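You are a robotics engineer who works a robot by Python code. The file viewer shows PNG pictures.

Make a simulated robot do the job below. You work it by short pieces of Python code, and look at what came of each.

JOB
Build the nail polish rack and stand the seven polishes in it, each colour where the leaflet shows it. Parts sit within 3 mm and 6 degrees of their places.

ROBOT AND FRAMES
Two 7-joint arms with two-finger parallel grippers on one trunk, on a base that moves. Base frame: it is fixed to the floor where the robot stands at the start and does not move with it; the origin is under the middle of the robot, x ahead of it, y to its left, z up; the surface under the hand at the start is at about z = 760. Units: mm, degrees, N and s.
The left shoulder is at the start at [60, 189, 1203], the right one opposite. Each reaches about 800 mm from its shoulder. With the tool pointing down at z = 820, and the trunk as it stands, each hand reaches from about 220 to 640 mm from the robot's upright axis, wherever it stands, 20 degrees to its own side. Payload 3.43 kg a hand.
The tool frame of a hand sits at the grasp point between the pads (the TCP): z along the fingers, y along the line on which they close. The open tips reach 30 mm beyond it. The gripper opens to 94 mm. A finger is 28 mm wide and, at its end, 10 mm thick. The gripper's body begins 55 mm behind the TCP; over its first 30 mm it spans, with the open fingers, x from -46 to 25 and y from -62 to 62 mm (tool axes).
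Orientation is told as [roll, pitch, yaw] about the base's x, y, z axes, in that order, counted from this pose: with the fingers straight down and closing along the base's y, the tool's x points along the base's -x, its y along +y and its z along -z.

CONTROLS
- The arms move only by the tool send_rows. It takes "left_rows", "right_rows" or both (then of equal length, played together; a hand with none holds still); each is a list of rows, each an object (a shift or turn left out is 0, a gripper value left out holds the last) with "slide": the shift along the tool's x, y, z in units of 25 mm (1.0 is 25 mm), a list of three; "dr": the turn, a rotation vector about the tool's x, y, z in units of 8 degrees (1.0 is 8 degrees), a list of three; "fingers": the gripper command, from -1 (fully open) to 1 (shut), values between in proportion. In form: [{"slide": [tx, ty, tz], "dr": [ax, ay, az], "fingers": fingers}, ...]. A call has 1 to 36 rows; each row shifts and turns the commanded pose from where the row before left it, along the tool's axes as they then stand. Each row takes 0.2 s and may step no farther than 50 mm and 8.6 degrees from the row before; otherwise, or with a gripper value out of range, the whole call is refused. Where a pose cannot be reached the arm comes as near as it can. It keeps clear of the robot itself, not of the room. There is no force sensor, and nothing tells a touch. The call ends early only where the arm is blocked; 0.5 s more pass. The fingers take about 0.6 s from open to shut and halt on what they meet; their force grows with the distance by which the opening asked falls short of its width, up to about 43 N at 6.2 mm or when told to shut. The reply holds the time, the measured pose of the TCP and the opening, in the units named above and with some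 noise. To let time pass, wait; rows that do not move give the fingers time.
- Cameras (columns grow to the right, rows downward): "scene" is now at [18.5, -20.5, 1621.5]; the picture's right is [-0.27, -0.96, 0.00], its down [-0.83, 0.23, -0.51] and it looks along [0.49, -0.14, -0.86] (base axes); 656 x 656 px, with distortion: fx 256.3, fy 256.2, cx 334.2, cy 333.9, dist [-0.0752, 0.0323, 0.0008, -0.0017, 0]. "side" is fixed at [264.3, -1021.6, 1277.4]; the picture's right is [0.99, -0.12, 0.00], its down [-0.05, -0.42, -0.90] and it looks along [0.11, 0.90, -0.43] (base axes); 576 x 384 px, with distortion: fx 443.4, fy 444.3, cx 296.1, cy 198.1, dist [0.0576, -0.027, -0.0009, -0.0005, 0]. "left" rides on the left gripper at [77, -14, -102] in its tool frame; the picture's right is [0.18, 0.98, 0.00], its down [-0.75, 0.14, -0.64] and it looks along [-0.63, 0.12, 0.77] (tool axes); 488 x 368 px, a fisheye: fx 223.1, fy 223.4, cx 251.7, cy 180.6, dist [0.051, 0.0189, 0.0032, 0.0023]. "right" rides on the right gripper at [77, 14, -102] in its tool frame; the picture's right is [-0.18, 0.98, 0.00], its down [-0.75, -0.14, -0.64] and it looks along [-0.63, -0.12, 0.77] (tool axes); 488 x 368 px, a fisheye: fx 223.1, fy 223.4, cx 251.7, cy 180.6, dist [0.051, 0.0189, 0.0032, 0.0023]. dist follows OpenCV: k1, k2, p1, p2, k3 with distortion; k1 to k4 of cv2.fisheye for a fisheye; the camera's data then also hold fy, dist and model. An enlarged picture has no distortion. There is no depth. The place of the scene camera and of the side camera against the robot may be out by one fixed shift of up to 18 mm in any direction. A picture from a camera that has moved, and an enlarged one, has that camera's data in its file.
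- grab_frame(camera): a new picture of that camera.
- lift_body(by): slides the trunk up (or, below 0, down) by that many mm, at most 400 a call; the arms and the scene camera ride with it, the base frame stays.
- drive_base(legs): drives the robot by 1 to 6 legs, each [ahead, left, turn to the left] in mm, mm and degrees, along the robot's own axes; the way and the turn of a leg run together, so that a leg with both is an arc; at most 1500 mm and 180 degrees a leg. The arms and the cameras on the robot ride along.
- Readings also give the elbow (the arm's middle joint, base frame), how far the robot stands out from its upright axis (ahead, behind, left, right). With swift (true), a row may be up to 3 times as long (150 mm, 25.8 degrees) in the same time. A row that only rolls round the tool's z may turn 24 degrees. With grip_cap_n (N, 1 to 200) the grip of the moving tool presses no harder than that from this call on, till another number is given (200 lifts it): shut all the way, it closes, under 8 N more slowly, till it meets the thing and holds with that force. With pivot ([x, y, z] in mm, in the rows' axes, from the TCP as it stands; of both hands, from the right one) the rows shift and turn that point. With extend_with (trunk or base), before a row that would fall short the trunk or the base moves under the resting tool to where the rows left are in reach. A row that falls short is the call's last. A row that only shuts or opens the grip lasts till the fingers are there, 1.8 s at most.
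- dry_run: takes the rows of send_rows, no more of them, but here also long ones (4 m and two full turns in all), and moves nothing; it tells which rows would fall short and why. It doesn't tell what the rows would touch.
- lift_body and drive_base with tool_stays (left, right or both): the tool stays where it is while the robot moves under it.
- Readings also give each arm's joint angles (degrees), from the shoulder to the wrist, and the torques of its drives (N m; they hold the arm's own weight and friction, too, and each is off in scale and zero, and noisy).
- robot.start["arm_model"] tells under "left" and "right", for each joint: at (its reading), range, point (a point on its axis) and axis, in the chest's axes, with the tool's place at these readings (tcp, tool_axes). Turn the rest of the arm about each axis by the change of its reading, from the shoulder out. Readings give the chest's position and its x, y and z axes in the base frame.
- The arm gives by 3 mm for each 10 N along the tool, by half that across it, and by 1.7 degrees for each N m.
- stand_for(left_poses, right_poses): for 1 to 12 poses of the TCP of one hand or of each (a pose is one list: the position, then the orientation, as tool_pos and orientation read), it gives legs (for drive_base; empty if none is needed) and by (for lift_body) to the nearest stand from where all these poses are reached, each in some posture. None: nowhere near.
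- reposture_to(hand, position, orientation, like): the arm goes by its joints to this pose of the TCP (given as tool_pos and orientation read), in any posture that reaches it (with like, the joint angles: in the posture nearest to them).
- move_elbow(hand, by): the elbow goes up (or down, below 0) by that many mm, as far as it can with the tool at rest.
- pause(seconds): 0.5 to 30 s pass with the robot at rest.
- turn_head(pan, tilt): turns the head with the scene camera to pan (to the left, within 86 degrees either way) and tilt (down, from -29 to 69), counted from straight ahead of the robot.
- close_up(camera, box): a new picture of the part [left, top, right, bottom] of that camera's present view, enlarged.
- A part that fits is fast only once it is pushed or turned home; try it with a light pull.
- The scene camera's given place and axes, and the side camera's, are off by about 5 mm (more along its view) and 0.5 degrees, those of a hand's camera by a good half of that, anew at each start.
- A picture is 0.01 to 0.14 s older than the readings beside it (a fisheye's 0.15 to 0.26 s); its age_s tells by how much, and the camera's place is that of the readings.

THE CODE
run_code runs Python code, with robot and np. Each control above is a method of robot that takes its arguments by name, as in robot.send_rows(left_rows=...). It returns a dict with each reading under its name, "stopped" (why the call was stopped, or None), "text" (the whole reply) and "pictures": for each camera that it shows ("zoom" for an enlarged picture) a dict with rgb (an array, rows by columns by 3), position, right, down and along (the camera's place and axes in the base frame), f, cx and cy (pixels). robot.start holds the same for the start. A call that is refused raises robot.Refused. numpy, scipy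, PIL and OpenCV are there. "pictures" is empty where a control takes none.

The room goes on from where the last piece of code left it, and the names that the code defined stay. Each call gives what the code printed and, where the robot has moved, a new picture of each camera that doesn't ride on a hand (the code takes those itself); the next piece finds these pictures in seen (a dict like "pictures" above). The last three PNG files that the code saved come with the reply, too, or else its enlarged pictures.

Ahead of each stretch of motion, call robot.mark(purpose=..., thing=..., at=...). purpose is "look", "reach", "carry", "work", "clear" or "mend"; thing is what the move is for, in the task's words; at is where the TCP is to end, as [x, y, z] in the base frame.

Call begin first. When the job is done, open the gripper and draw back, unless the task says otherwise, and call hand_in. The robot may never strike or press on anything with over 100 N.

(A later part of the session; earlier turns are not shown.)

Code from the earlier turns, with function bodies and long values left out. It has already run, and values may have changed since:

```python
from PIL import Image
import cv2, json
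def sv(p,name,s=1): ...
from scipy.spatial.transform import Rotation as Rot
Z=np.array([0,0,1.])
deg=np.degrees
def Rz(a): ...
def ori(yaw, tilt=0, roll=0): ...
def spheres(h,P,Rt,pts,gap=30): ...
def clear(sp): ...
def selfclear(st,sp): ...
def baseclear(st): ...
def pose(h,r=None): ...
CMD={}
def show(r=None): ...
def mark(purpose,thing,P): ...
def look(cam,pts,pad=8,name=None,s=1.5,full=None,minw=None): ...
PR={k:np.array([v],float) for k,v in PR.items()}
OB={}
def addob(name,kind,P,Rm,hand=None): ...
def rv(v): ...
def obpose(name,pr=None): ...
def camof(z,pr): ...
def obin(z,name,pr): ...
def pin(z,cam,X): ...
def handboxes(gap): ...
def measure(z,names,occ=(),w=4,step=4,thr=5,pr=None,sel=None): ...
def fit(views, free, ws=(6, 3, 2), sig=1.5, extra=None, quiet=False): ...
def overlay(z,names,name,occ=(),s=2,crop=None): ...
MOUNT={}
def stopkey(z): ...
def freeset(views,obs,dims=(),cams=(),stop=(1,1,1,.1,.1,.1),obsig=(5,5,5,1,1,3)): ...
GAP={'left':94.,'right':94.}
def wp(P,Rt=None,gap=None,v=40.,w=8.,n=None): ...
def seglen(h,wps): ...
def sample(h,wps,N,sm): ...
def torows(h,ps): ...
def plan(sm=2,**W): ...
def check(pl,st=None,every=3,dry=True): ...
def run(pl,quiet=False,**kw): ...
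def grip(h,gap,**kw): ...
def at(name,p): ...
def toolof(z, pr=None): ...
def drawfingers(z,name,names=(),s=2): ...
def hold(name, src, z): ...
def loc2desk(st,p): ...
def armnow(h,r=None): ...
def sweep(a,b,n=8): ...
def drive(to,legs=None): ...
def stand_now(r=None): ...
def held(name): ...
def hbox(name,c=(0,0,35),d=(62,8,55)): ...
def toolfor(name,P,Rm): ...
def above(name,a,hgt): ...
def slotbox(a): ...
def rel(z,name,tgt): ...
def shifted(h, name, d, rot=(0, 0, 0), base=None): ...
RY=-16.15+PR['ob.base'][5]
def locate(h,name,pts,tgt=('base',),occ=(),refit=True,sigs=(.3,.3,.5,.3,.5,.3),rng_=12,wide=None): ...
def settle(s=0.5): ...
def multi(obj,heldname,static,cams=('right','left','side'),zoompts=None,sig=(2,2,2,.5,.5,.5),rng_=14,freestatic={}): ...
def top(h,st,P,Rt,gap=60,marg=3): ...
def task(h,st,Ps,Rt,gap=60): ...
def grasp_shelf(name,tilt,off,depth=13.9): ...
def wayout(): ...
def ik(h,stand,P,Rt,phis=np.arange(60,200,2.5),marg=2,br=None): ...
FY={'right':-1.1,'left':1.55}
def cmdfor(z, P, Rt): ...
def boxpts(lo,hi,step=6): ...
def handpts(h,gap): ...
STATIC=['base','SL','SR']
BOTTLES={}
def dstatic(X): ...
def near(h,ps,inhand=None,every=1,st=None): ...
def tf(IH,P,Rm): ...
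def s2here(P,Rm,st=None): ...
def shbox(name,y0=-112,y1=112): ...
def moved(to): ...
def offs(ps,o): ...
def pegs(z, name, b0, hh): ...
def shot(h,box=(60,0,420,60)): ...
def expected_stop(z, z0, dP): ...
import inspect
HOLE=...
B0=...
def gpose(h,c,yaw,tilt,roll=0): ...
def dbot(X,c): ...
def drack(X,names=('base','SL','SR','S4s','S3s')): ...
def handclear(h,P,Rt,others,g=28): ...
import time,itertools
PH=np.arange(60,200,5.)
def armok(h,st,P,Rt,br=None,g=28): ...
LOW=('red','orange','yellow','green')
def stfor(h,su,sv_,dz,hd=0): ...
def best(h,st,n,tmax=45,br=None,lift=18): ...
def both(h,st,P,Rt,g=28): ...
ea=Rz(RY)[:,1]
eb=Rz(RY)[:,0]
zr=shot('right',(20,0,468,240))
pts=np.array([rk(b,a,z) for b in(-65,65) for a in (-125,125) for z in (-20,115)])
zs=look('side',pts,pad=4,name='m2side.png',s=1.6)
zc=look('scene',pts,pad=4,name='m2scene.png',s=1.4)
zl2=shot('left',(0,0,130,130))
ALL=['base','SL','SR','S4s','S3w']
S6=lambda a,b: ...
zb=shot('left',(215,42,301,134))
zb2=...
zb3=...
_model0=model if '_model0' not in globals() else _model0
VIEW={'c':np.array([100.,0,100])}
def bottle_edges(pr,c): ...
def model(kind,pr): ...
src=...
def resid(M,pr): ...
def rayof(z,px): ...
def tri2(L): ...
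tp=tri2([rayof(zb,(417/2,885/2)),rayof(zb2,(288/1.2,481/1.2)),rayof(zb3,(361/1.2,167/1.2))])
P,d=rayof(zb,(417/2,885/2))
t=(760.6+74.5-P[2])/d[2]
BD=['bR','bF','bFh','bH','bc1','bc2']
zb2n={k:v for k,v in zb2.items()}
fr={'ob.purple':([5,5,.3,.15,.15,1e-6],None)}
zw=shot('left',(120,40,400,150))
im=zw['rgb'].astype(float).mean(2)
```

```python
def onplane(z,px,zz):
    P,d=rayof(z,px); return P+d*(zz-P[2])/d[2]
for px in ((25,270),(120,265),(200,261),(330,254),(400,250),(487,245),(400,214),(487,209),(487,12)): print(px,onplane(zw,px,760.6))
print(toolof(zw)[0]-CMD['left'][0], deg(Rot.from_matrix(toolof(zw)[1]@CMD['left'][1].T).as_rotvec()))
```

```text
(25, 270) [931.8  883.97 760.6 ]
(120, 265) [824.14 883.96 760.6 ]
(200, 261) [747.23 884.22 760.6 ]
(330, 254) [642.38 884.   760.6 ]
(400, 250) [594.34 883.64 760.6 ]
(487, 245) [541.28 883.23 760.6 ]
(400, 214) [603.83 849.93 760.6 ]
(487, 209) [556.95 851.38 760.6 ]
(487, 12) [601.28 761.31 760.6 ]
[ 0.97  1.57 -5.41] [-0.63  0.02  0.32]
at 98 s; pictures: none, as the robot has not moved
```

```python
print(MOUNT)
zf=shot('left',(185,110,335,225))
def toolpx(z,X):
    Pt,Rt=toolof(z); return pin(z,camof(z,PR),np.array(X,float)@Rt.T+Pt)[0]
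im=cv2.resize(zf['rgb'],None,fx=2,fy=2,interpolation=cv2.INTER_CUBIC)
g=zf['gap']/2
for s in (-1,1):
    y=FY['left']+s*g
    for a,b in (((14,y,-50),(14,y,30)),((-14,y,-50),(-14,y,30)),((14,y,30),(-14,y,30)),((14,y,10),(-14,y,10)),((14,y,30),(14,y+s*10,30)),((14,y,20),(-14,y,20))):
        p=(toolpx(zf,[a,b])+.5)*2-.5; cv2.line(im,tuple(np.int32(p[0]*16)),tuple(np.int32(p[1]*16)),(255,0,0),1,cv2.LINE_AA,4)
Image.fromarray(im).save('f1.png')
```

```text
{'left': (array([  77.,  -14., -102.]), array([[ 0.18, -0.75, -0.63],
       [ 0.98,  0.14,  0.12],
       [ 0.  , -0.64,  0.77]])), 'right': (array([  77.,   14., -102.]), array([[-0.18, -0.75, -0.63],
       [ 0.98, -0.14, -0.12],
       [-0.  , -0.64,  0.77]]))}
at 98 s; pictures: f1.png
```

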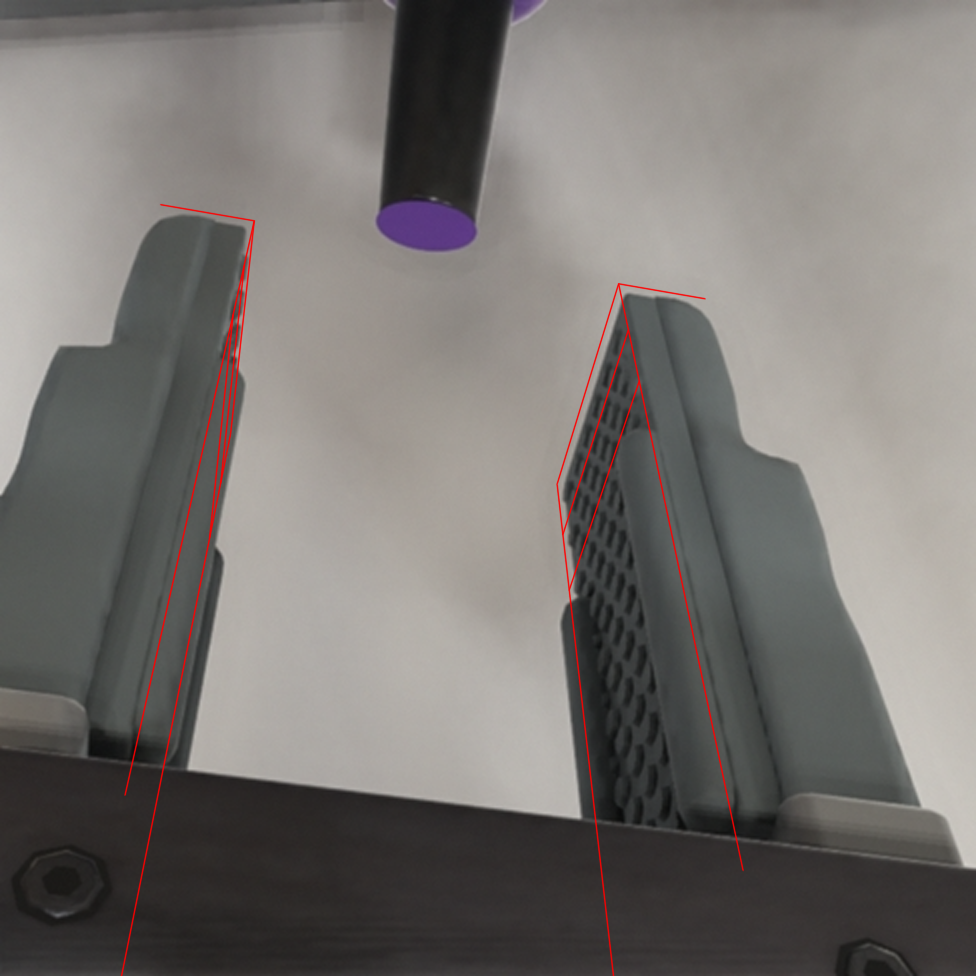

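```python
HG,ZG=63.5,18.
Pn,Rn=shifted('right','S3h',(1.15,-2.12,-3.0),(0,0.3,0.13))
mark('carry','three-hole upper shelf',Pn)
old=dict(zl2=zl2,zr=zr,zs=zs,zc=zc); c0=CMD['right'][0].copy()
run(plan(sm=0,right=[wp(Pn,Rn,n=2)]),quiet=True); settle(); show()
def views3():
    zl2=shot('left',(0,0,130,130)); zr=shot('right',(20,0,468,240)); zr2=shot('right',(240,0,400,160))
    zs=look('side',pts,pad=4); zc=look('scene',pts,pad=4); zc['mask']=old['zc']['mask']
    return zl2,zr,zr2,zs,zc
def fit3(dP,dsh):
    global old
    zl2,zr,zr2,zs,zc=views3()
    expected_stop(zl2,old['zl2'],0*dP); expected_stop(zr,old['zr'],dP); expected_stop(zs,old['zs'],0*dP); expected_stop(zc,old['zc'],0*dP)
    PR['ob.S3w'][:3]+=dsh
    V=[(zl2,['SL','S4s','S3w'],['base']),(zr,['S4s','S3w']),(zr2,['S4s','S3w']),(zc,ALL),(zs,ALL)]
    fr={stopkey(z):(S6(3,.4),None) for z in (zl2,zr,zc,zs)}; fr['ob.S3w']=(S6(3,1),None)
    fit(V,fr,ws=(6,4,3,2))
    print('S3',rel(zr,'S3w','base'),'S3h',rel(zr,'S3h','base')); pegs(zr,'S3w',30.95,67.4)
    old=dict(zl2=zl2,zr=zr,zs=zs,zc=zc,zr2=zr2)
fit3(Pn-c0,Rz(RY)@[1.15,-2.12,-3.0])
overlay(old['zl2'],ALL,'o2.png',s=1.5); sv(old['zs'],'o3.png',1.5)
```

```text
["right joints allow a turn about the tool's z of: [60.0, -280.0]"]
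t 98.8 stopped None stand [ 197.7  338.2    6.5 -114.2]
  left [690.8 799.8 890.8] gap 40.4 j [13.9, 39.9, 20.0, 86.3, -75.9, 27.1, 115.8] phi 146.2  err [-1.2  3.  -1.6] rot [-0.43  0.    0.06]
  right [756.5 586.  908.5] gap 51.0 j [-28.9, 68.7, -11.1, 67.0, -139.3, -32.8, 111.1] phi 124.6  err [ 0.5 -0.3 -0.7] rot [-0.23 -0.41 -0.37]
ob.S3w [759.86 598.55 889.65   0.15  -0.14  -0.  ] +- [0.13 0.1  0.12 0.07 0.16 0.05]
med res [('le', 'SL', 218, 0.21), ('le', 'S4s', 149, 0.32), ('le', 'S3w', 157, 0.3), ('ri', 'S4s', 217, 0.31), ('ri', 'S3w', 246, 0.4), ('ri', 'S4s', 305, 0.42), ('ri', 'S3w', 103, 0.35), ('sc', 'base', 122, 0.48), ('sc', 'SL', 43, 0.16), ('sc', 'SR', 57, 0.2), ('sc', 'S4s', 199, 0.33), ('sc', 'S3w', 338, 0.29), ('si', 'base', 224, 0.4), ('si', 'SL', 44, 0.51), ('si', 'SR', 122, 0.19), ('si', 'S4s', 182, 0.22), ('si', 'S3w', 188, 0.22)]
S3 (array([ 31.14,   0.63, 107.81]), array([-0.  , -0.53, -0.29])) S3h (array([ 31.33,   0.15, 108.16]), array([-0.14, -0.22, -0.33]))
SL mortise - peg [0.4  0.5  1.67]
SR mortise - peg [-0.23  0.42  1.4 ]
at 99 s; pictures: scene, side, o2.png, o3.png
```

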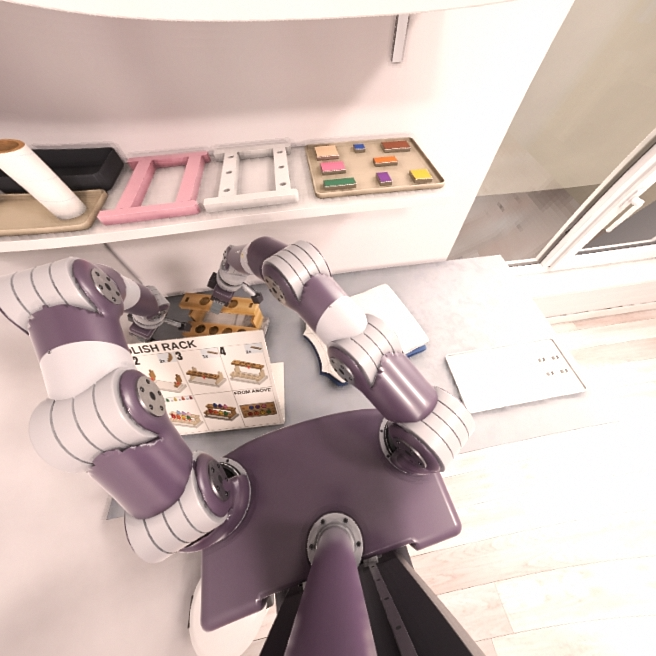

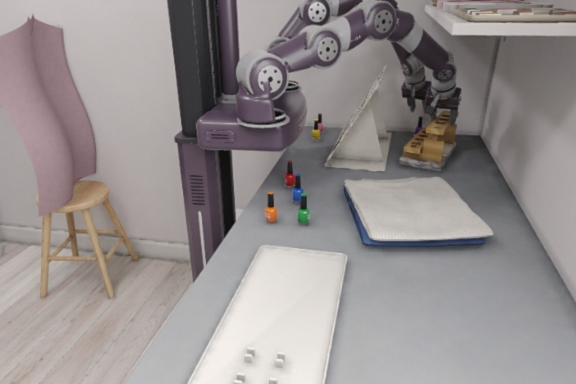

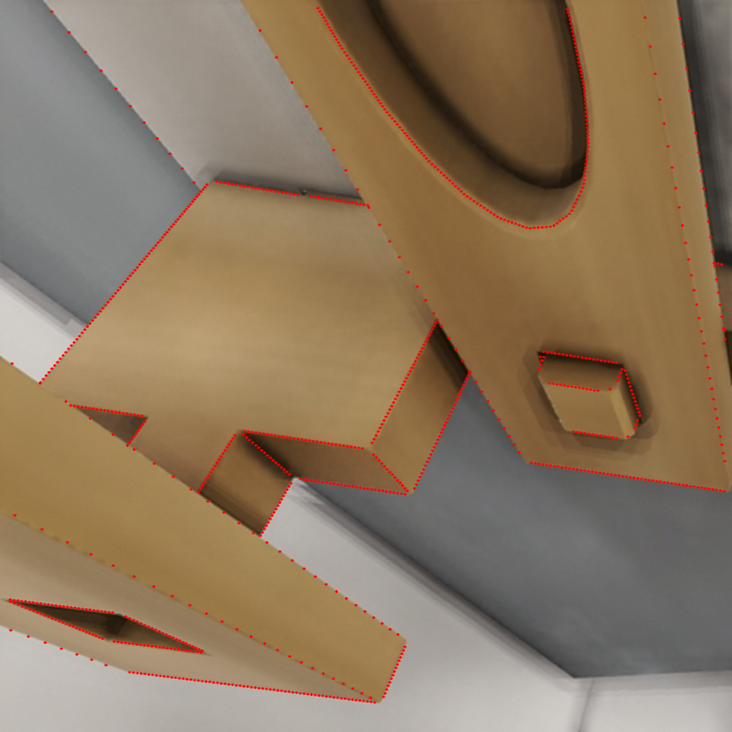

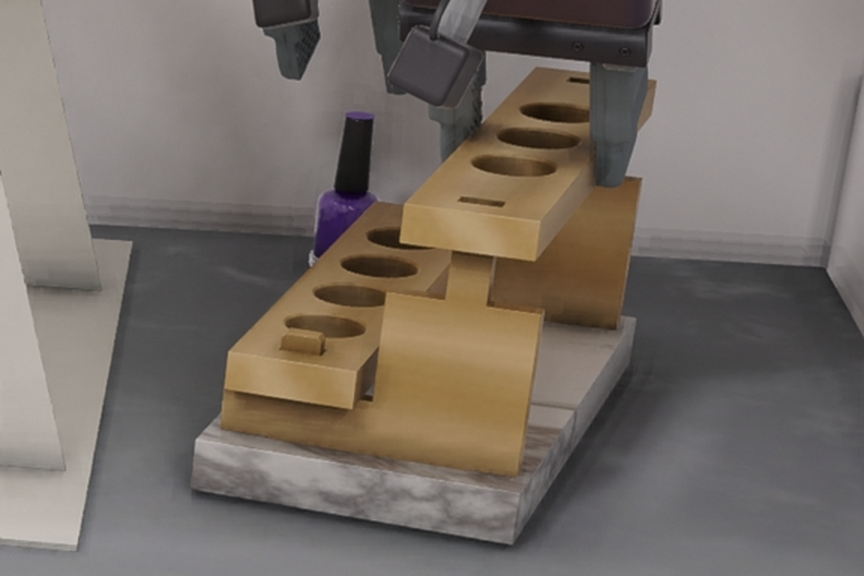

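```python
Pn,Rn=shifted('right','S3h',(-0.1,-0.3,-7.0),(0,0.1,0.1))
mark('carry','three-hole upper shelf',Pn-Z*17.5)
c0=CMD['right'][0].copy()
run(plan(sm=0,right=[wp(Pn,Rn,n=3)]),quiet=True); settle(); show()
fit3(Pn-c0,Rz(RY)@[-.1,-.3,-7.0])
overlay(old['zl2'],ALL,'o2.png',s=1.5); sv(old['zs'],'o3.png',1.5)
```

```text
["right joints allow a turn about the tool's z of: [60.0, -280.0]"]
t 100.3 stopped None stand [ 197.7  338.2    6.5 -114.2]
  left [690.8 799.8 890.8] gap 40.4 j [13.9, 39.9, 20.0, 86.3, -75.9, 27.1, 115.8] phi 146.2  err [-1.2  3.  -1.6] rot [-0.52  0.04  0.16]
  right [757.5 586.7 901.3] gap 51.0 j [-28.8, 69.7, -11.0, 66.1, -139.1, -33.1, 111.1] phi 124.8  err [ 1.6  0.6 -0.9] rot [-0.19  0.07 -0.26]
ob.S3w [759.88 598.5  882.57   0.08   0.42   0.01] +- [0.13 0.1  0.12 0.07 0.17 0.05]
med res [('le', 'SL', 174, 0.22), ('le', 'S4s', 151, 0.32), ('le', 'S3w', 157, 0.29), ('ri', 'S4s', 214, 0.32), ('ri', 'S3w', 251, 0.36), ('ri', 'S4s', 311, 0.44), ('ri', 'S3w', 109, 0.45), ('sc', 'base', 65, 0.29), ('sc', 'SL', 37, 0.14), ('sc', 'SR', 51, 0.18), ('sc', 'S4s', 198, 0.3), ('sc', 'S3w', 321, 0.22), ('si', 'base', 223, 0.37), ('si', 'SL', 43, 0.59), ('si', 'SR', 115, 0.19), ('si', 'S4s', 175, 0.21), ('si', 'S3w', 189, 0.26)]
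S3 (array([ 31.18,   0.58, 100.74]), array([-0.22, -0.01, -0.27])) S3h (array([ 31.37,   0.11, 101.22]), array([-0.3 ,  0.2 , -0.31]))
SL mortise - peg [ 0.27  0.39 -5.82]
SR mortise - peg [-0.31  0.32 -5.27]
at 100 s; pictures: scene, side, o2.png, o3.png
```

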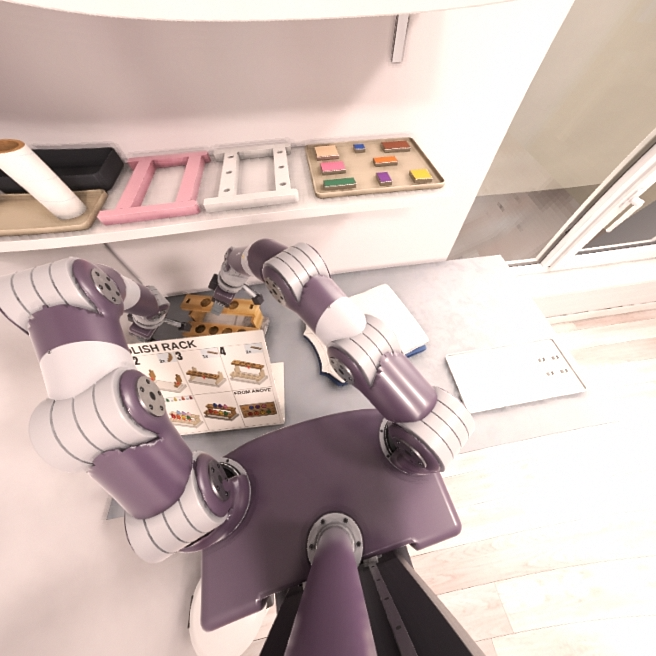

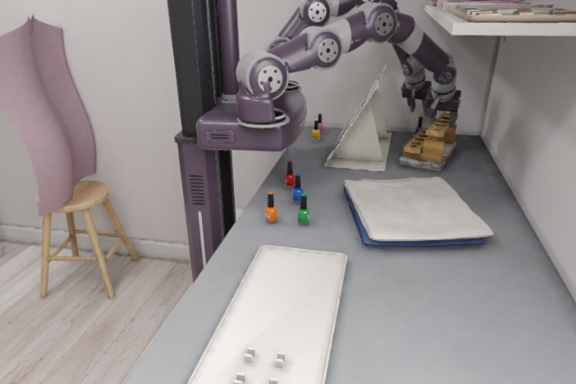

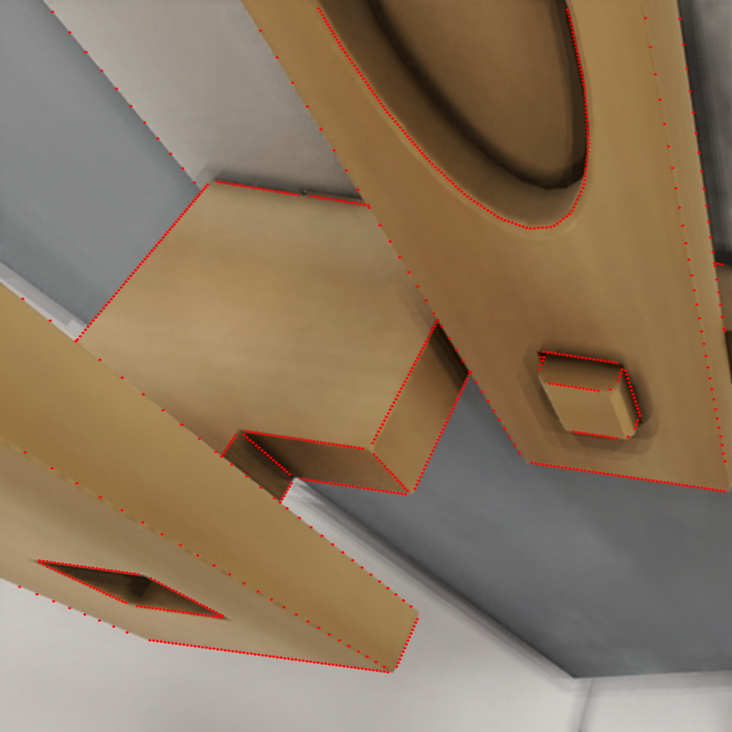

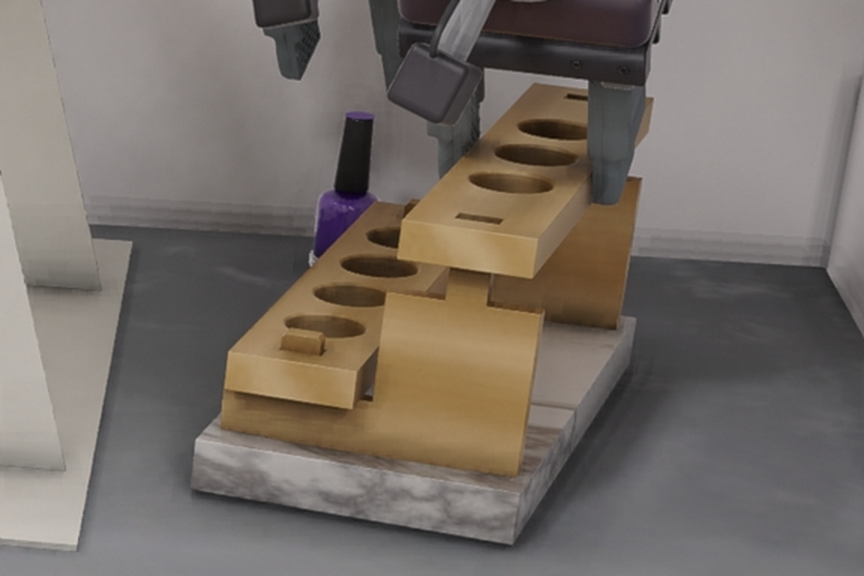

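```python
Ph3,R3=shifted('right','S3h',(0,-0.1,-17.4),(0,0,0))
mark('work','three-hole upper shelf',Ph3)
c0=CMD['right'][0].copy()
run(plan(sm=0,right=[wp(Ph3+Z*3,R3,n=3),wp(Ph3-Z*3,n=2)]),quiet=True); settle(); show()
fit3(Ph3-c0,Rz(RY)@[0,0,-17.4])
overlay(old['zl2'],ALL,'o2.png',s=1.5); sv(old['zs'],'o3.png',1.5); sv(old['zr'],'o1.png',1.5)
```

```text
["right joints allow a turn about the tool's z of: [60.0, -280.0]"]
t 102.3 stopped None stand [ 195.4  338.2    6.5 -115.5]
  left [690.4 799.7 890.9] gap 40.4 j [13.9, 40.0, 19.9, 86.2, -75.8, 27.1, 115.7] phi 146.1  err [-1.6  3.  -1.5] rot [-0.25 -0.07  0.16]
  right [757.3 585.5 885.1] gap 51.0 j [-28.7, 71.3, -10.1, 65.3, -137.0, -31.8, 108.4] phi 126.5  err [ 1.5 -0.5  3.3] rot [-0.07 -0.22 -0.24]
ob.S3w [760.19 598.34 865.61   0.21   0.22   0.1 ] +- [0.11 0.1  0.13 0.07 0.17 0.05]
med res [('le', 'SL', 135, 0.34), ('le', 'S4s', 152, 0.29), ('le', 'S3w', 110, 0.19), ('ri', 'S4s', 222, 0.3), ('ri', 'S3w', 249, 0.27), ('ri', 'S4s', 327, 0.6), ('ri', 'S3w', 103, 0.24), ('sc', 'base', 66, 0.44), ('sc', 'SL', 33, 0.21), ('sc', 'SR', 47, 0.16), ('sc', 'S4s', 199, 0.29), ('sc', 'S3w', 301, 0.24), ('si', 'base', 219, 0.35), ('si', 'SL', 47, 0.52), ('si', 'SR', 91, 0.23), ('si', 'S4s', 169, 0.24), ('si', 'S3w', 175, 0.29)]
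S3 (array([31.52,  0.51, 83.77]), array([-0.05, -0.16, -0.18])) S3h (array([31.71,  0.11, 83.96]), array([ 0.  ,  0.13, -0.3 ]))
SL mortise - peg [  0.48   0.37 -22.47]
SR mortise - peg [  0.24   0.29 -22.55]
at 102 s; pictures: scene, side, o2.png, o3.png, o1.png
```

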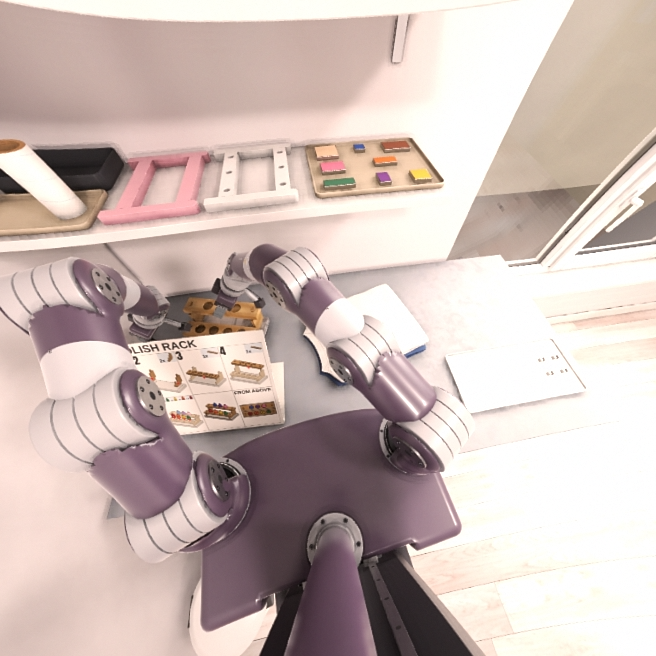

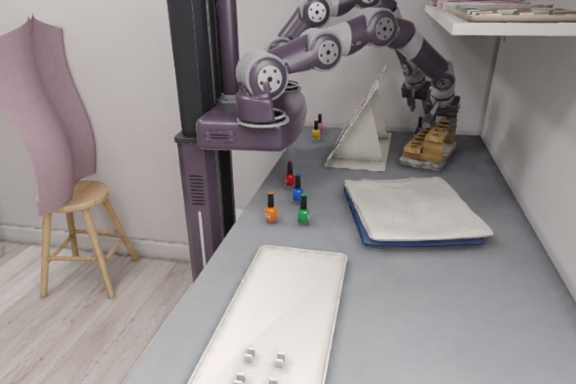

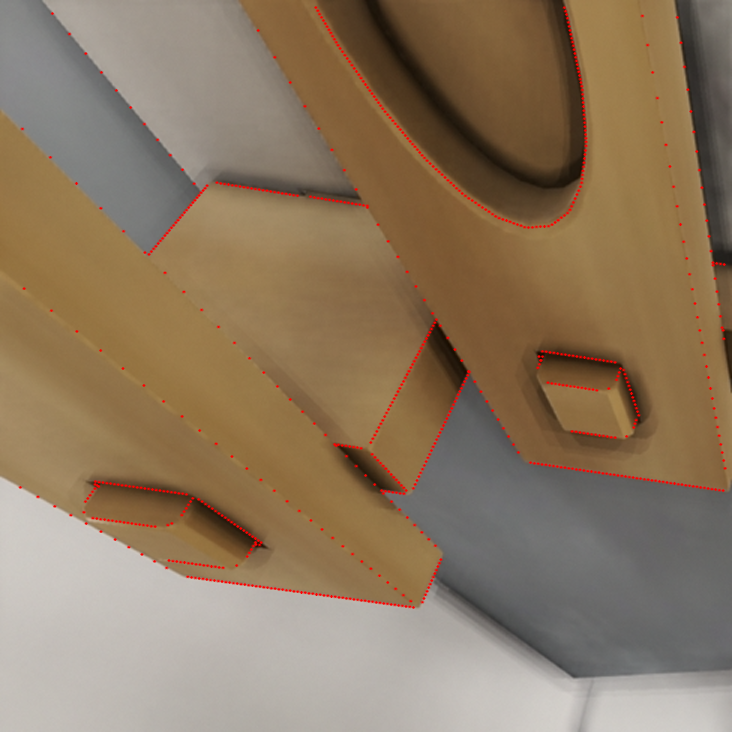

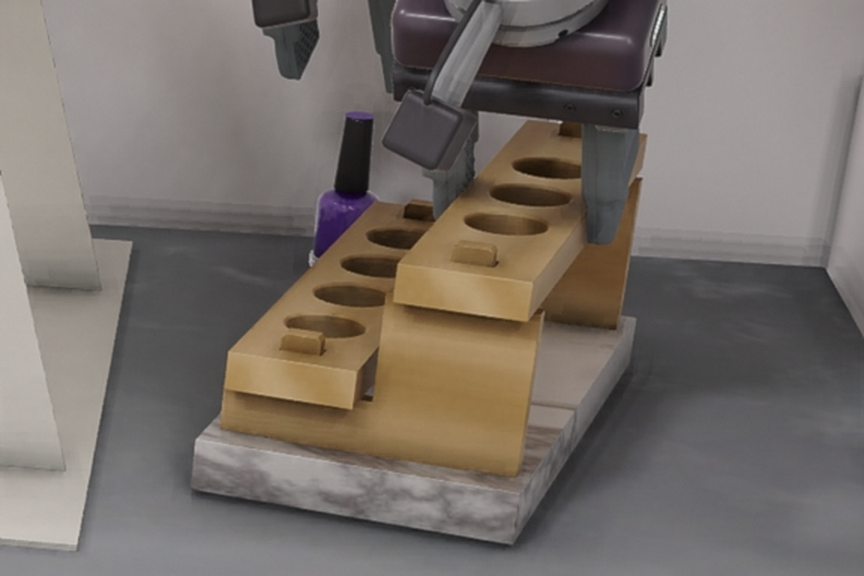

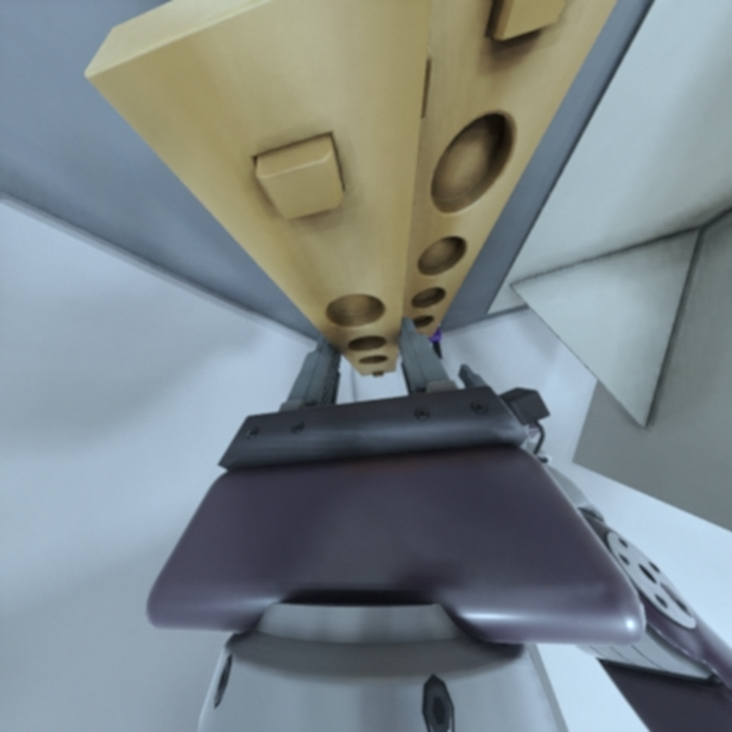

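```python
P_,R_=obpose('S3w'); addob('S3s','s3',P_,R_)
if 'S3s' not in STATIC: STATIC.append('S3s')
for k,(ob_,y) in dict(blue=('S3s',46.09),purple=('S3s',0),pink=('S3s',-46.09),red=('S4s',69.13),orange=('S4s',23.04),yellow=('S4s',-23.04),green=('S4s',-69.13)).items(): HOLE[k]=at(ob_,(0,y,-10))
B0['purple']=obpose('purple')[0].copy()
HP={(h,g):handpts(h,g) for h in ('left','right') for g in (21,28,34,40)}
def arm2(st,P,Rt,g=28):
    sol=ik('left',st,P,Rt,phis=PH,marg=3,br=1); s2=ik('left',st,P,Rt,phis=PH,marg=3,br=-1)
    if len(s2)>len(sol)+2: sol=s2
    if len(sol)<3: return None
    sp=[spheres('left',P,Rt,sol[i][2],g) for i in (-3,-1)]; cs=[clear(x) for x in sp]
    return min(min(c['shelf'],c['leaf'],c['wall']) for c in cs),min(selfclear(st,x) for x in sp),sol[-1][0]-sol[0][0]
PL={'pink':[(y,t) for y in (-10,10,25) for t in (37,41)],'blue':[(y,t) for y in (-15,0) for t in (37,41)]}
for n in LOW: PL[n]=[(y,t) for y in (55,65,75) for t in (20,25)]
def evalst(st):
    out={}
    for n in ('pink','blue','green','yellow','orange','red'):
        b=(-99,0,0)
        for y,t in PL[n]:
            a=[arm2(st,*gpose('left',HOLE[n]+Z*l,y,t)) for l in (0,20)]
            if all(a) and min(x[0] for x in a)>b[0]: b=(int(min(x[0] for x in a)),y,t,int(a[0][2]))
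        pk=[]
        if b[0]>-99:
            for y in range(-100,111,30):
                a=[arm2(st,*gpose('left',B0[n]+Z*l,y,b[2])) for l in (0,70)]
                if all(a) and min(min(x[:2]) for x in a)>25: pk.append(y)
        out[n]=(b,pk)
    return out
for st in [(60,240,0,-115),(80,240,0,-115),(60,280,0,-115),(80,280,0,-70),(90,280,-10,-115),(70,240,-15,-115)]:
    o=evalst(st); print(st,min(baseclear(st).values()))
    for n in o: print('   ',n,o[n])
```

```text
(60, 240, 0, -115) 106
    pink ((46, 25, 37, 20), [20, 50, 80, 110])
    blue ((46, 0, 41, 15), [-100, -70, 50, 80])
    green ((53, 75, 25, 15), [-100, -70, -40, -10, 20, 50])
    yellow ((49, 75, 25, 10), [-70, -40, -10, 20, 80, 110])
    orange ((-99, 0, 0), [])
    red ((-99, 0, 0), [])
(80, 240, 0, -115) 106
    pink ((46, 25, 37, 20), [20, 50, 80, 110])
    blue ((46, 0, 41, 15), [-100, 80])
    green ((55, 75, 25, 20), [-100, -70, -40, -10, 20, 50])
    yellow ((52, 75, 25, 15), [-40, -10, 20, 80, 110])
    orange ((51, 55, 25, 10), [-100])
    red ((34, 75, 25, 10), [])
(60, 280, 0, -115) 66
    pink ((46, 25, 37, 20), [20, 50, 80, 110])
    blue ((46, 0, 41, 15), [-100, 80])
    green ((53, 75, 25, 15), [-100, -70, -40, -10, 20, 50])
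    yellow ((49, 75, 25, 10), [-70, -40, -10, 20, 80, 110])
    orange ((-99, 0, 0), [])
    red ((-99, 0, 0), [])
(80, 280, 0, -70) 66
    pink ((46, 25, 37, 20), [20, 50, 80, 110])
    blue ((46, 0, 41, 15), [-100, 80])
    green ((51, 75, 25, 20), [-100, -70, -40, -10])
    yellow ((55, 55, 25, 15), [-70, -40, -10, 20, 50, 80, 110])
    orange ((53, 55, 25, 15), [-100])
    red ((49, 55, 25, 10), [])
(90, 280, -10, -115) 30
    pink ((46, 25, 37, 25), [20, 110])
    blue ((46, 0, 41, 20), [-100, 50, 80])
    green ((50, 65, 25, 15), [-100, -70, -40, -10, 20, 50])
    yellow ((55, 55, 25, 25), [-40, -10, 20, 110])
    orange ((47, 55, 25, 20), [-100])
    red ((42, 55, 25, 15), [])
(70, 240, -15, -115) 54
    pink ((46, 25, 37, 20), [20, 50, 80, 110])
    blue ((46, 0, 41, 20), [50, 80])
    green ((50, 65, 25, 20), [-100, -70, -40, -10, 20, 50])
    yellow ((55, 55, 25, 20), [-40, -10, 20, 50, 80, 110])
    orange ((52, 55, 25, 15), [-100, 20, 50])
    red ((47, 55, 25, 15), [])
at 102 s; pictures: none, as the robot has not moved
```

```python
def evalst(st,names=('red','orange','blue','green','yellow','pink')):
    out={}
    for n in names:
        b=(-99,0,0)
        for y,t in PL[n]:
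            a=[arm2(st,*gpose('left',HOLE[n]+Z*l,y,t)) for l in (0,20)]
            if all(a) and min(x[0] for x in a)>b[0]: b=(int(min(x[0] for x in a)),y,t,int(a[0][2]))
        pk=[]
        if b[0]>-99:
            for y in range(-100,111,20):
                a=[arm2(st,*gpose('left',B0[n]+Z*l,y,b[2])) for l in (0,70)]
                if all(a) and min(min(x[:2]) for x in a)>25: pk.append(y)
        out[n]=(b,pk)
        if not pk: return None
    return out
t0=time.time(); res=[]
for hd in (-15,-25,-35,-45):
  for su in (140,160,180):
    for sv_ in (350,390,430):
      for dz in (-115,-60):
        st=stfor('left',su,sv_,dz,hd); bc=min(baseclear(st).values())
        if bc<25: continue
        o=evalst(st)
        if o: print(np.round(st).astype(int),(su,sv_),bc,' '.join('%s %d/%d %d..%d(%d)'%(n[:2],o[n][0][0],o[n][0][3],o[n][1][0],o[n][1][-1],len(o[n][1])) for n in o))
print(time.time()-t0)
```

```text
[  33  263  -15 -115] (140, 430) 36 re 34/10 40..80(3) or 51/10 -100..40(7) bl 46/15 -100..80(5) gr 55/20 -100..60(9) ye 52/15 -60..100(8) pi 46/20 20..100(5)
[ 33 263 -15 -60] (140, 430) 36 re 53/10 -100..80(3) or 52/15 -100..60(8) bl 46/15 -100..80(6) gr 50/15 -100..60(9) ye 55/15 -60..100(8) pi 46/20 20..100(5)
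[ 53 183 -15 -60] (160, 350) 110 re 50/10 100..100(1) or 55/15 -100..60(4) bl 46/15 -100..80(3) gr 50/20 -100..60(9) ye 55/15 -60..100(9) pi 46/20 20..100(5)
[  53  223  -15 -115] (160, 390) 70 re 49/10 80..100(2) or 51/15 -100..40(4) bl 46/15 -100..80(4) gr 50/15 -100..60(9) ye 55/20 -60..100(9) pi 46/20 20..100(5)
[ 53 223 -15 -60] (160, 390) 70 re 47/10 80..100(2) or 51/15 -100..60(5) bl 46/15 -100..80(3) gr 50/20 -100..60(9) ye 55/20 -60..100(9) pi 46/20 20..100(5)
[  53  263  -15 -115] (160, 430) 31 re 53/15 -100..80(3) or 52/15 -100..40(6) bl 46/20 -100..80(4) gr 50/15 -100..60(9) ye 55/20 -60..100(9) pi 46/20 20..100(5)
[ 53 263 -15 -60] (160, 430) 31 re 48/15 60..80(2) or 47/15 -100..40(6) bl 46/20 -100..80(5) gr 50/20 -100..60(8) ye 52/20 -60..100(9) pi 46/20 20..100(5)
[ 25 204 -25 -60] (160, 350) 64 re 50/10 -100..100(3) or 55/15 -100..60(7) bl 46/15 -100..80(4) gr 50/20 -100..60(9) ye 55/15 -60..100(9) pi 46/20 20..100(5)
[  25  244  -25 -115] (160, 390) 26 re 49/10 60..100(3) or 51/15 -100..40(8) bl 46/15 -100..80(6) gr 50/15 -100..60(9) ye 55/20 -60..100(9) pi 46/20 20..100(5)
[ 25 244 -25 -60] (160, 390) 26 re 47/10 -100..100(3) or 51/15 -100..60(9) bl 46/15 -100..80(5) gr 50/20 -100..60(9) ye 55/20 -60..100(9) pi 46/20 20..100(5)
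[  45  244  -25 -115] (180, 390) 39 re 47/15 80..80(1) or 51/15 -100..40(6) bl 46/20 -80..80(4) gr 50/20 -100..60(8) ye 55/20 -40..100(7) pi 46/20 20..100(5)
[ 45 244 -25 -60] (180, 390) 39 re 41/15 80..80(1) or 46/15 -100..40(6) bl 46/20 -100..80(4) gr 50/25 -100..60(9) ye 51/20 -40..100(8) pi 46/25 20..100(5)
[  2 230 -35 -60] (160, 350) 44 re 50/10 -100..100(3) or 55/15 -100..60(9) bl 46/15 -100..80(5) gr 50/20 -100..60(9) ye 55/15 -60..100(9) pi 46/20 20..100(5)
[  22  230  -35 -115] (180, 350) 36 re 50/10 80..80(1) or 55/20 -100..40(7) bl 46/15 40..80(3) gr 50/15 -100..60(9) ye 55/20 -40..100(8) pi 46/20 20..100(5)
[ 22 230 -35 -60] (180, 350) 36 re 46/10 80..100(2) or 50/15 -100..40(8) bl 46/15 40..80(3) gr 50/25 -100..60(9) ye 50/20 -40..100(8) pi 46/20 20..100(5)
18.65487241744995
at 102 s; pictures: none, as the robot has not moved
```

```python
Prest=np.array([570.,-50,925]); Rrest=ori(45,35)
WR=[wp(Ph3-Z*.8,gap=52,n=1),wp(Ph3-Z*.8,gap=63,n=1),wp(Ph3-Z*.8,gap=63,n=1)]
pa=plan(sm=0,right=WR)
sv_CMD=dict(CMD); sv_GAP=dict(GAP); CMD['right']=pa['right'][-1][:2]; GAP['right']=63
pb=plan(right=[wp(Ph3+Z*20-ea*4,n=1.5),wp(Ph3+Z*29-ea*45-eb*10,n=1.8),wp(Ph3+Z*33-ea*150-eb*25,n=2.8),wp(Ph3+Z*40-ea*330-eb*15,ori(68,35),n=4.3),wp(Prest,Rrest,n=8)])
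CMD.update(sv_CMD); GAP.update(sv_GAP)
pl={'right':pa['right']+pb['right']}
near('right',pl['right'][:14],every=1); check(pl,every=4)
```

```text
0 [756 586 884] hand S3s 0 lf 119 wl 249 | phi 110-125 j [ -29 -138  -33  110] sh [73, 37] lf [62, 94] wl 105 self 205
1 [756 586 884] hand S3s 3 lf 119 wl 247 | phi 110-125 j [ -29 -138  -33  110] sh [73, 37] lf [62, 94] wl 105 self 205
2 [756 586 884] hand S3s 3 lf 119 wl 247 | phi 110-125 j [ -29 -138  -33  110] sh [73, 37] lf [62, 94] wl 105 self 205
3 [756 585 888] hand S3s 4 lf 119 wl 248 | phi 110-125 j [ -29 -138  -33  110] sh [70, 35] lf [65, 96] wl 105 self 205
4 [754 582 897] hand S3s 4 lf 120 wl 251 | phi 107-125 j [ -28 -138  -33  110] sh [67, 29] lf [67, 102] wl 107 self 205
5 [749 572 906] hand S3s 8 lf 116 wl 262 | phi 107-127 j [ -28 -135  -32  106] sh [61, 21] lf [74, 110] wl 112 self 205
6 [738 552 911] hand S3s 13 lf 106 wl 281 | phi 110-130 j [ -27 -132  -31  101] sh [57, 21] lf [82, 110] wl 123 self 197
7 [724 525 914] hand S3s 16 lf 93 wl 308 | phi 112-135 j [ -25 -125  -29   92] sh [58, 21] lf [90, 98] wl 137 self 193
8 [710 492 916] hand SR 12 lf 79 wl 341 | phi 112-140 j [ -22 -117  -28   81] sh [64, 26] lf [84, 84] wl 152 self 189
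9 [695 458 917] hand S3s 30 lf 69 wl 375 | phi 117-145 j [ -19 -109  -27   69] sh [66, 30] lf [71, 71] wl 166 self 188
10 [684 421 919] hand S3s 55 lf 67 wl 412 | phi 125-150 j [ -15 -102  -27   58] sh [66, 34] lf [68, 68] wl 178 self 191
11 [674 382 921] hand S3s 90 lf 74 wl 451 | phi 127-152 j [ -11 -100  -28   52] sh [68, 42] lf [73, 73] wl 188 self 186
12 [665 342 922] hand S3s 128 lf 85 wl 489 | phi 130-155 j [ -5 -98 -30  47] sh [71, 50] lf [82, 82] wl 198 self 184
13 [656 303 924] hand S3s 166 lf 104 wl 528 | phi 135-157 j [  0 -98 -31  41] sh [75, 57] lf [104, 104] wl 208 self 184
rows 24
0  | r [756 586 884] phi 110-125 j1,5,7 [ -29 -145  118] sh [73, 56, 37] lf 62 wl 105 dk 92 self 182 | arms 63
4  | r [754 582 897] phi 107-125 j1,5,7 [ -28 -145  118] sh [67, 46, 29] lf 67 wl 107 dk 105 self 186 | arms 67
8  | r [710 492 916] phi 112-140 j1,5,7 [ -22 -134  100] sh [64, 44, 26] lf 84 wl 152 dk 124 self 140 | arms 119
12  | r [665 342 922] phi 130-155 j1,5,7 [  -5 -118   69] sh [71, 65, 50] lf 82 wl 198 dk 130 self 130 | arms 254
16  | r [627 185 925] phi 142-162 j1,5,7 [  21 -115   47] sh [99, 99, 89] lf 201 wl 239 dk 133 self 137 | arms 254
20  | r [589  28 925] phi 137-160 j1,5,7 [  49 -127   44] sh [152, 152, 147] lf 311 wl 279 dk 133 self 135 | arms 254
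23  | r [570 -50 925] phi 130-155 j1,5,7 [  61 -135   48] sh [203, 197, 193] lf 311 wl 299 dk 133 self 127 | arms 254
every row is in reach
at 102 s; pictures: scene, side
```

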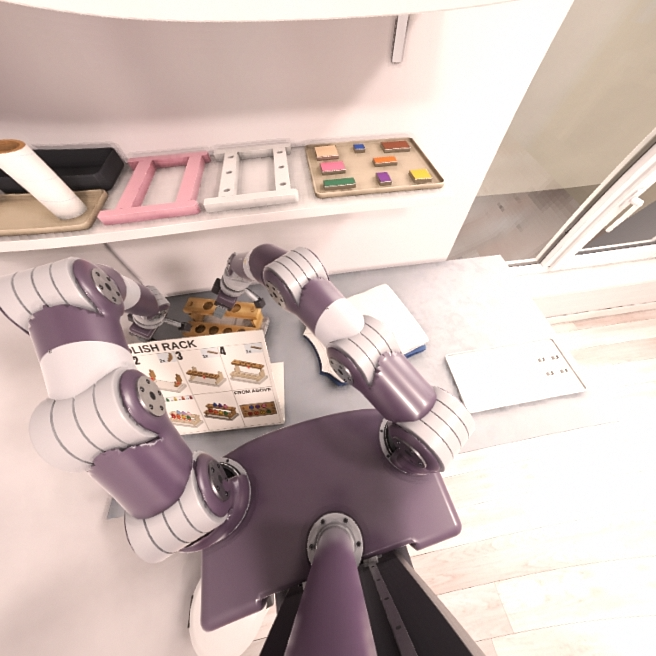

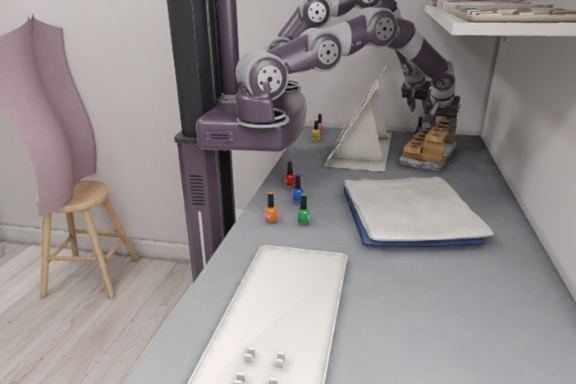

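```python
mark('clear','three-hole upper shelf',Prest)
run(pl); settle()
zs=look('side',pts,pad=4,name='o3.png',s=1.5)
zl2=shot('left',(0,0,130,130)); zb=shot('left',(215,42,301,134))
zc=look('scene',pts,pad=4); zc['mask']=old['zc']['mask'][:2]
for z,k in ((zl2,'zl2'),(zs,'zs'),(zc,'zc')): expected_stop(z,old[k],np.zeros(3))
ALL=['base','SL','SR','S4s','S3s']
fr={stopkey(z):(S6(3,.4),None) for z in (zl2,zc,zs)}; fr['ob.S3s']=(S6(1,.5),None); fr['ob.purple']=([3,3,.2,.1,.1,1e-6],None)
fit([(zl2,['SL','S4s','S3s'],['base']),(zc,ALL),(zs,ALL),(zb,['purple'])],fr,ws=(5,3,2))
print('S3',rel(zs,'S3s','base')); pegs(zs,'S3s',30.95,67.4); sv(zc,'o2.png',1.4)
old=dict(zl2=zl2,zs=zs,zc=zc)
```

```text
t 108.0 stopped None stand [ 195.4  336.6    6.5 -111.3]
  left [692.6 797.4 891. ] gap 40.4 j [13.9, 39.1, 23.2, 83.7, -75.4, 27.1, 115.2] phi 146.0  err [ 0.5  0.7 -1.4] rot [-0.28  0.11  0.18]
  right [569.8 -49.2 924.4] gap 63.0 j [60.7, 32.5, 7.4, 115.8, -126.4, -44.7, 34.6] phi 155.7  err [-0.2  0.8 -0.6] rot [-0.19 -0.05  0.16]
["right joints allow a turn about the tool's z of: [130.0, -210.0]"]
ob.S3s [760.09 598.19 865.64   0.08  -0.02   0.11] +- [0.14 0.12 0.13 0.06 0.14 0.06]
ob.purple [705.02 834.87 760.54   0.03  -0.03   0.  ] +- [0.23 0.2  0.17 0.09 0.08 0.  ]
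med res [('le', 'SL', 129, 0.25), ('le', 'S4s', 172, 0.4), ('le', 'S3s', 139, 0.17), ('sc', 'base', 60, 0.34), ('sc', 'SL', 36, 0.29), ('sc', 'SR', 48, 0.23), ('sc', 'S4s', 229, 0.31), ('sc', 'S3s', 481, 0.22), ('si', 'base', 219, 0.41), ('si', 'SL', 65, 0.55), ('si', 'SR', 90, 0.23), ('si', 'S4s', 173, 0.26), ('si', 'S3s', 234, 0.22), ('le', 'purple', 213, 0.26)]
S3 (array([31.47,  0.34, 83.8 ]), array([ 0.04, -0.15, -0.07]))
SL mortise - peg [  0.22   0.22 -22.28]
SR mortise - peg [  0.39   0.14 -22.68]
at 109 s; pictures: scene, side, o3.png, o2.png
```

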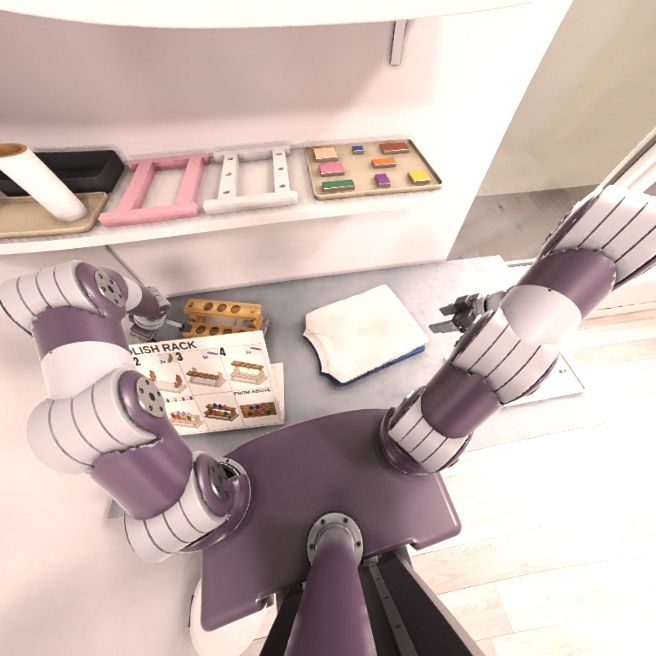

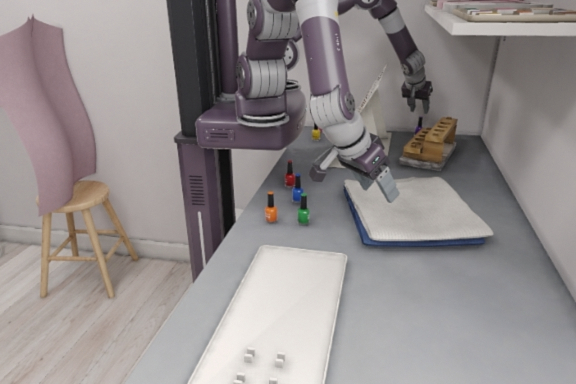

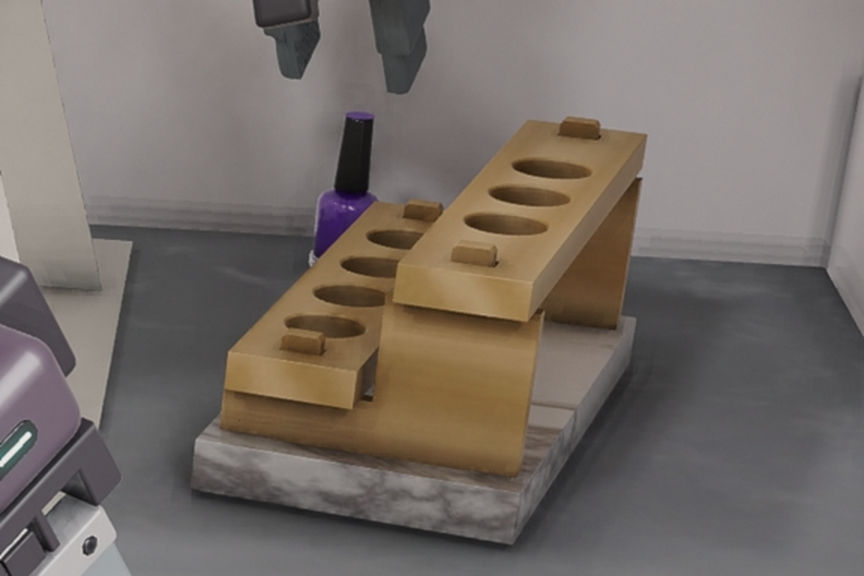

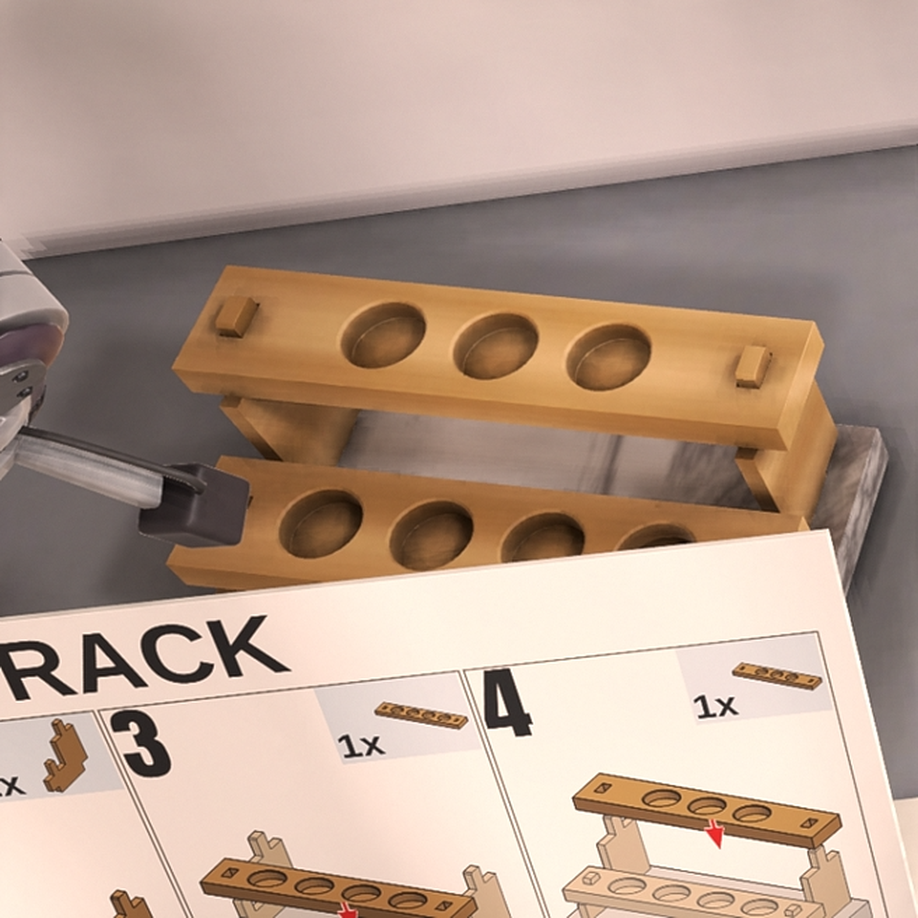

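```python
for k,(ob_,y) in dict(blue=('S3s',46.09),purple=('S3s',0),pink=('S3s',-46.09)).items(): HOLE[k]=at(ob_,(0,y,-10))
def cmdof(z,P,Rt):
    h=z['cam']; Pt,R_=toolof(z); return P+(CMD[h][0]-Pt),Rt@R_.T@CMD[h][1]
c=obpose('purple')[0]; BOTTLES['purple']=c.copy()
Pg,Rg=cmdof(zb,*gpose('left',c,68,37)); print(Pg,Pg-CMD['left'][0],deg(Rot.from_matrix(Rg@CMD['left'][1].T).as_rotvec()))
pl=plan(sm=1,left=[wp(Pg+Z*14-Rg[:,2]*6,Rg,gap=34,n=2.5),wp(Pg,n=1.5)])
near('left',pl['left'])
```

```text
[701.52 823.99 843.27] [  9.48  27.26 -49.15] [ 0.6  -0.06 -0.25]
0 [694 802 886] hand purple 29 lf 45 wl 33 | phi 120-147 j [ 14 -79  27 119] sh [101, 58] lf [30, 46] wl 35 self 192
1 [697 811 874] hand purple 16 lf 45 wl 24 | phi 120-147 j [ 15 -80  26 119] sh [110, 61] lf [22, 47] wl 26 self 192
2 [700 820 862] hand purple 8 lf 45 wl 15 | phi 122-147 j [ 16 -81  26 119] sh [115, 64] lf [15, 45] wl 18 self 192
3 [701 823 850] hand purple 8 lf 44 wl 12 | phi 122-150 j [ 16 -87  26 125] sh [124, 62] lf [5, 42] wl 14 self 200
4 [702 824 843] hand purple 6 lf 43 wl 11 | phi 122-150 j [ 16 -87  26 125] sh [129, 65] lf [1, 39] wl 13 self 199
at 109 s; pictures: none, as the robot has not moved
```

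```python
mark('reach','purple polish',Pg)
c0=CMD['left'][0].copy(); zb0=zb
run(pl); settle()
def bshot(name,pad=5):
    P,Rm=obpose(name)
    if OB[name]['hand']:
        Pt,Rt=pose('left'); P,Rm=Pt+Rt@P,Rt@Rm
    X=np.array([(x,y,z) for x in(-19,19) for y in(-19,19) for z in(-4,80)])@Rm.T+P
    return look('left',X,pad=pad)
zb=bshot('purple'); expected_stop(zb,zb0,Pg-c0)
PR[stopkey(zb)][3:]*=0.5
overlay(zb,['purple'],'o1.png',s=2)
```

```text
t 110.7 stopped None stand [ 196.4  337.5    6.5 -117. ]
  left [702.6 824.2 840.8] gap 34.5 j [16.4, 47.5, 24.0, 75.0, -79.1, 26.1, 116.2] phi 146.5  err [ 1.   0.3 -2.5] rot [-0.17  0.32  0.03]
  right [569.9 -49.2 924.6] gap 63.0 j [60.7, 31.4, 7.3, 115.9, -127.3, -45.4, 35.9] phi 154.6  err [-0.1  0.8 -0.4] rot [-0.19 -0.05  0.16]
["left joints allow a turn about the tool's z of: [290.0, -90.0]"]
at 111 s; pictures: scene, side, o1.png
```

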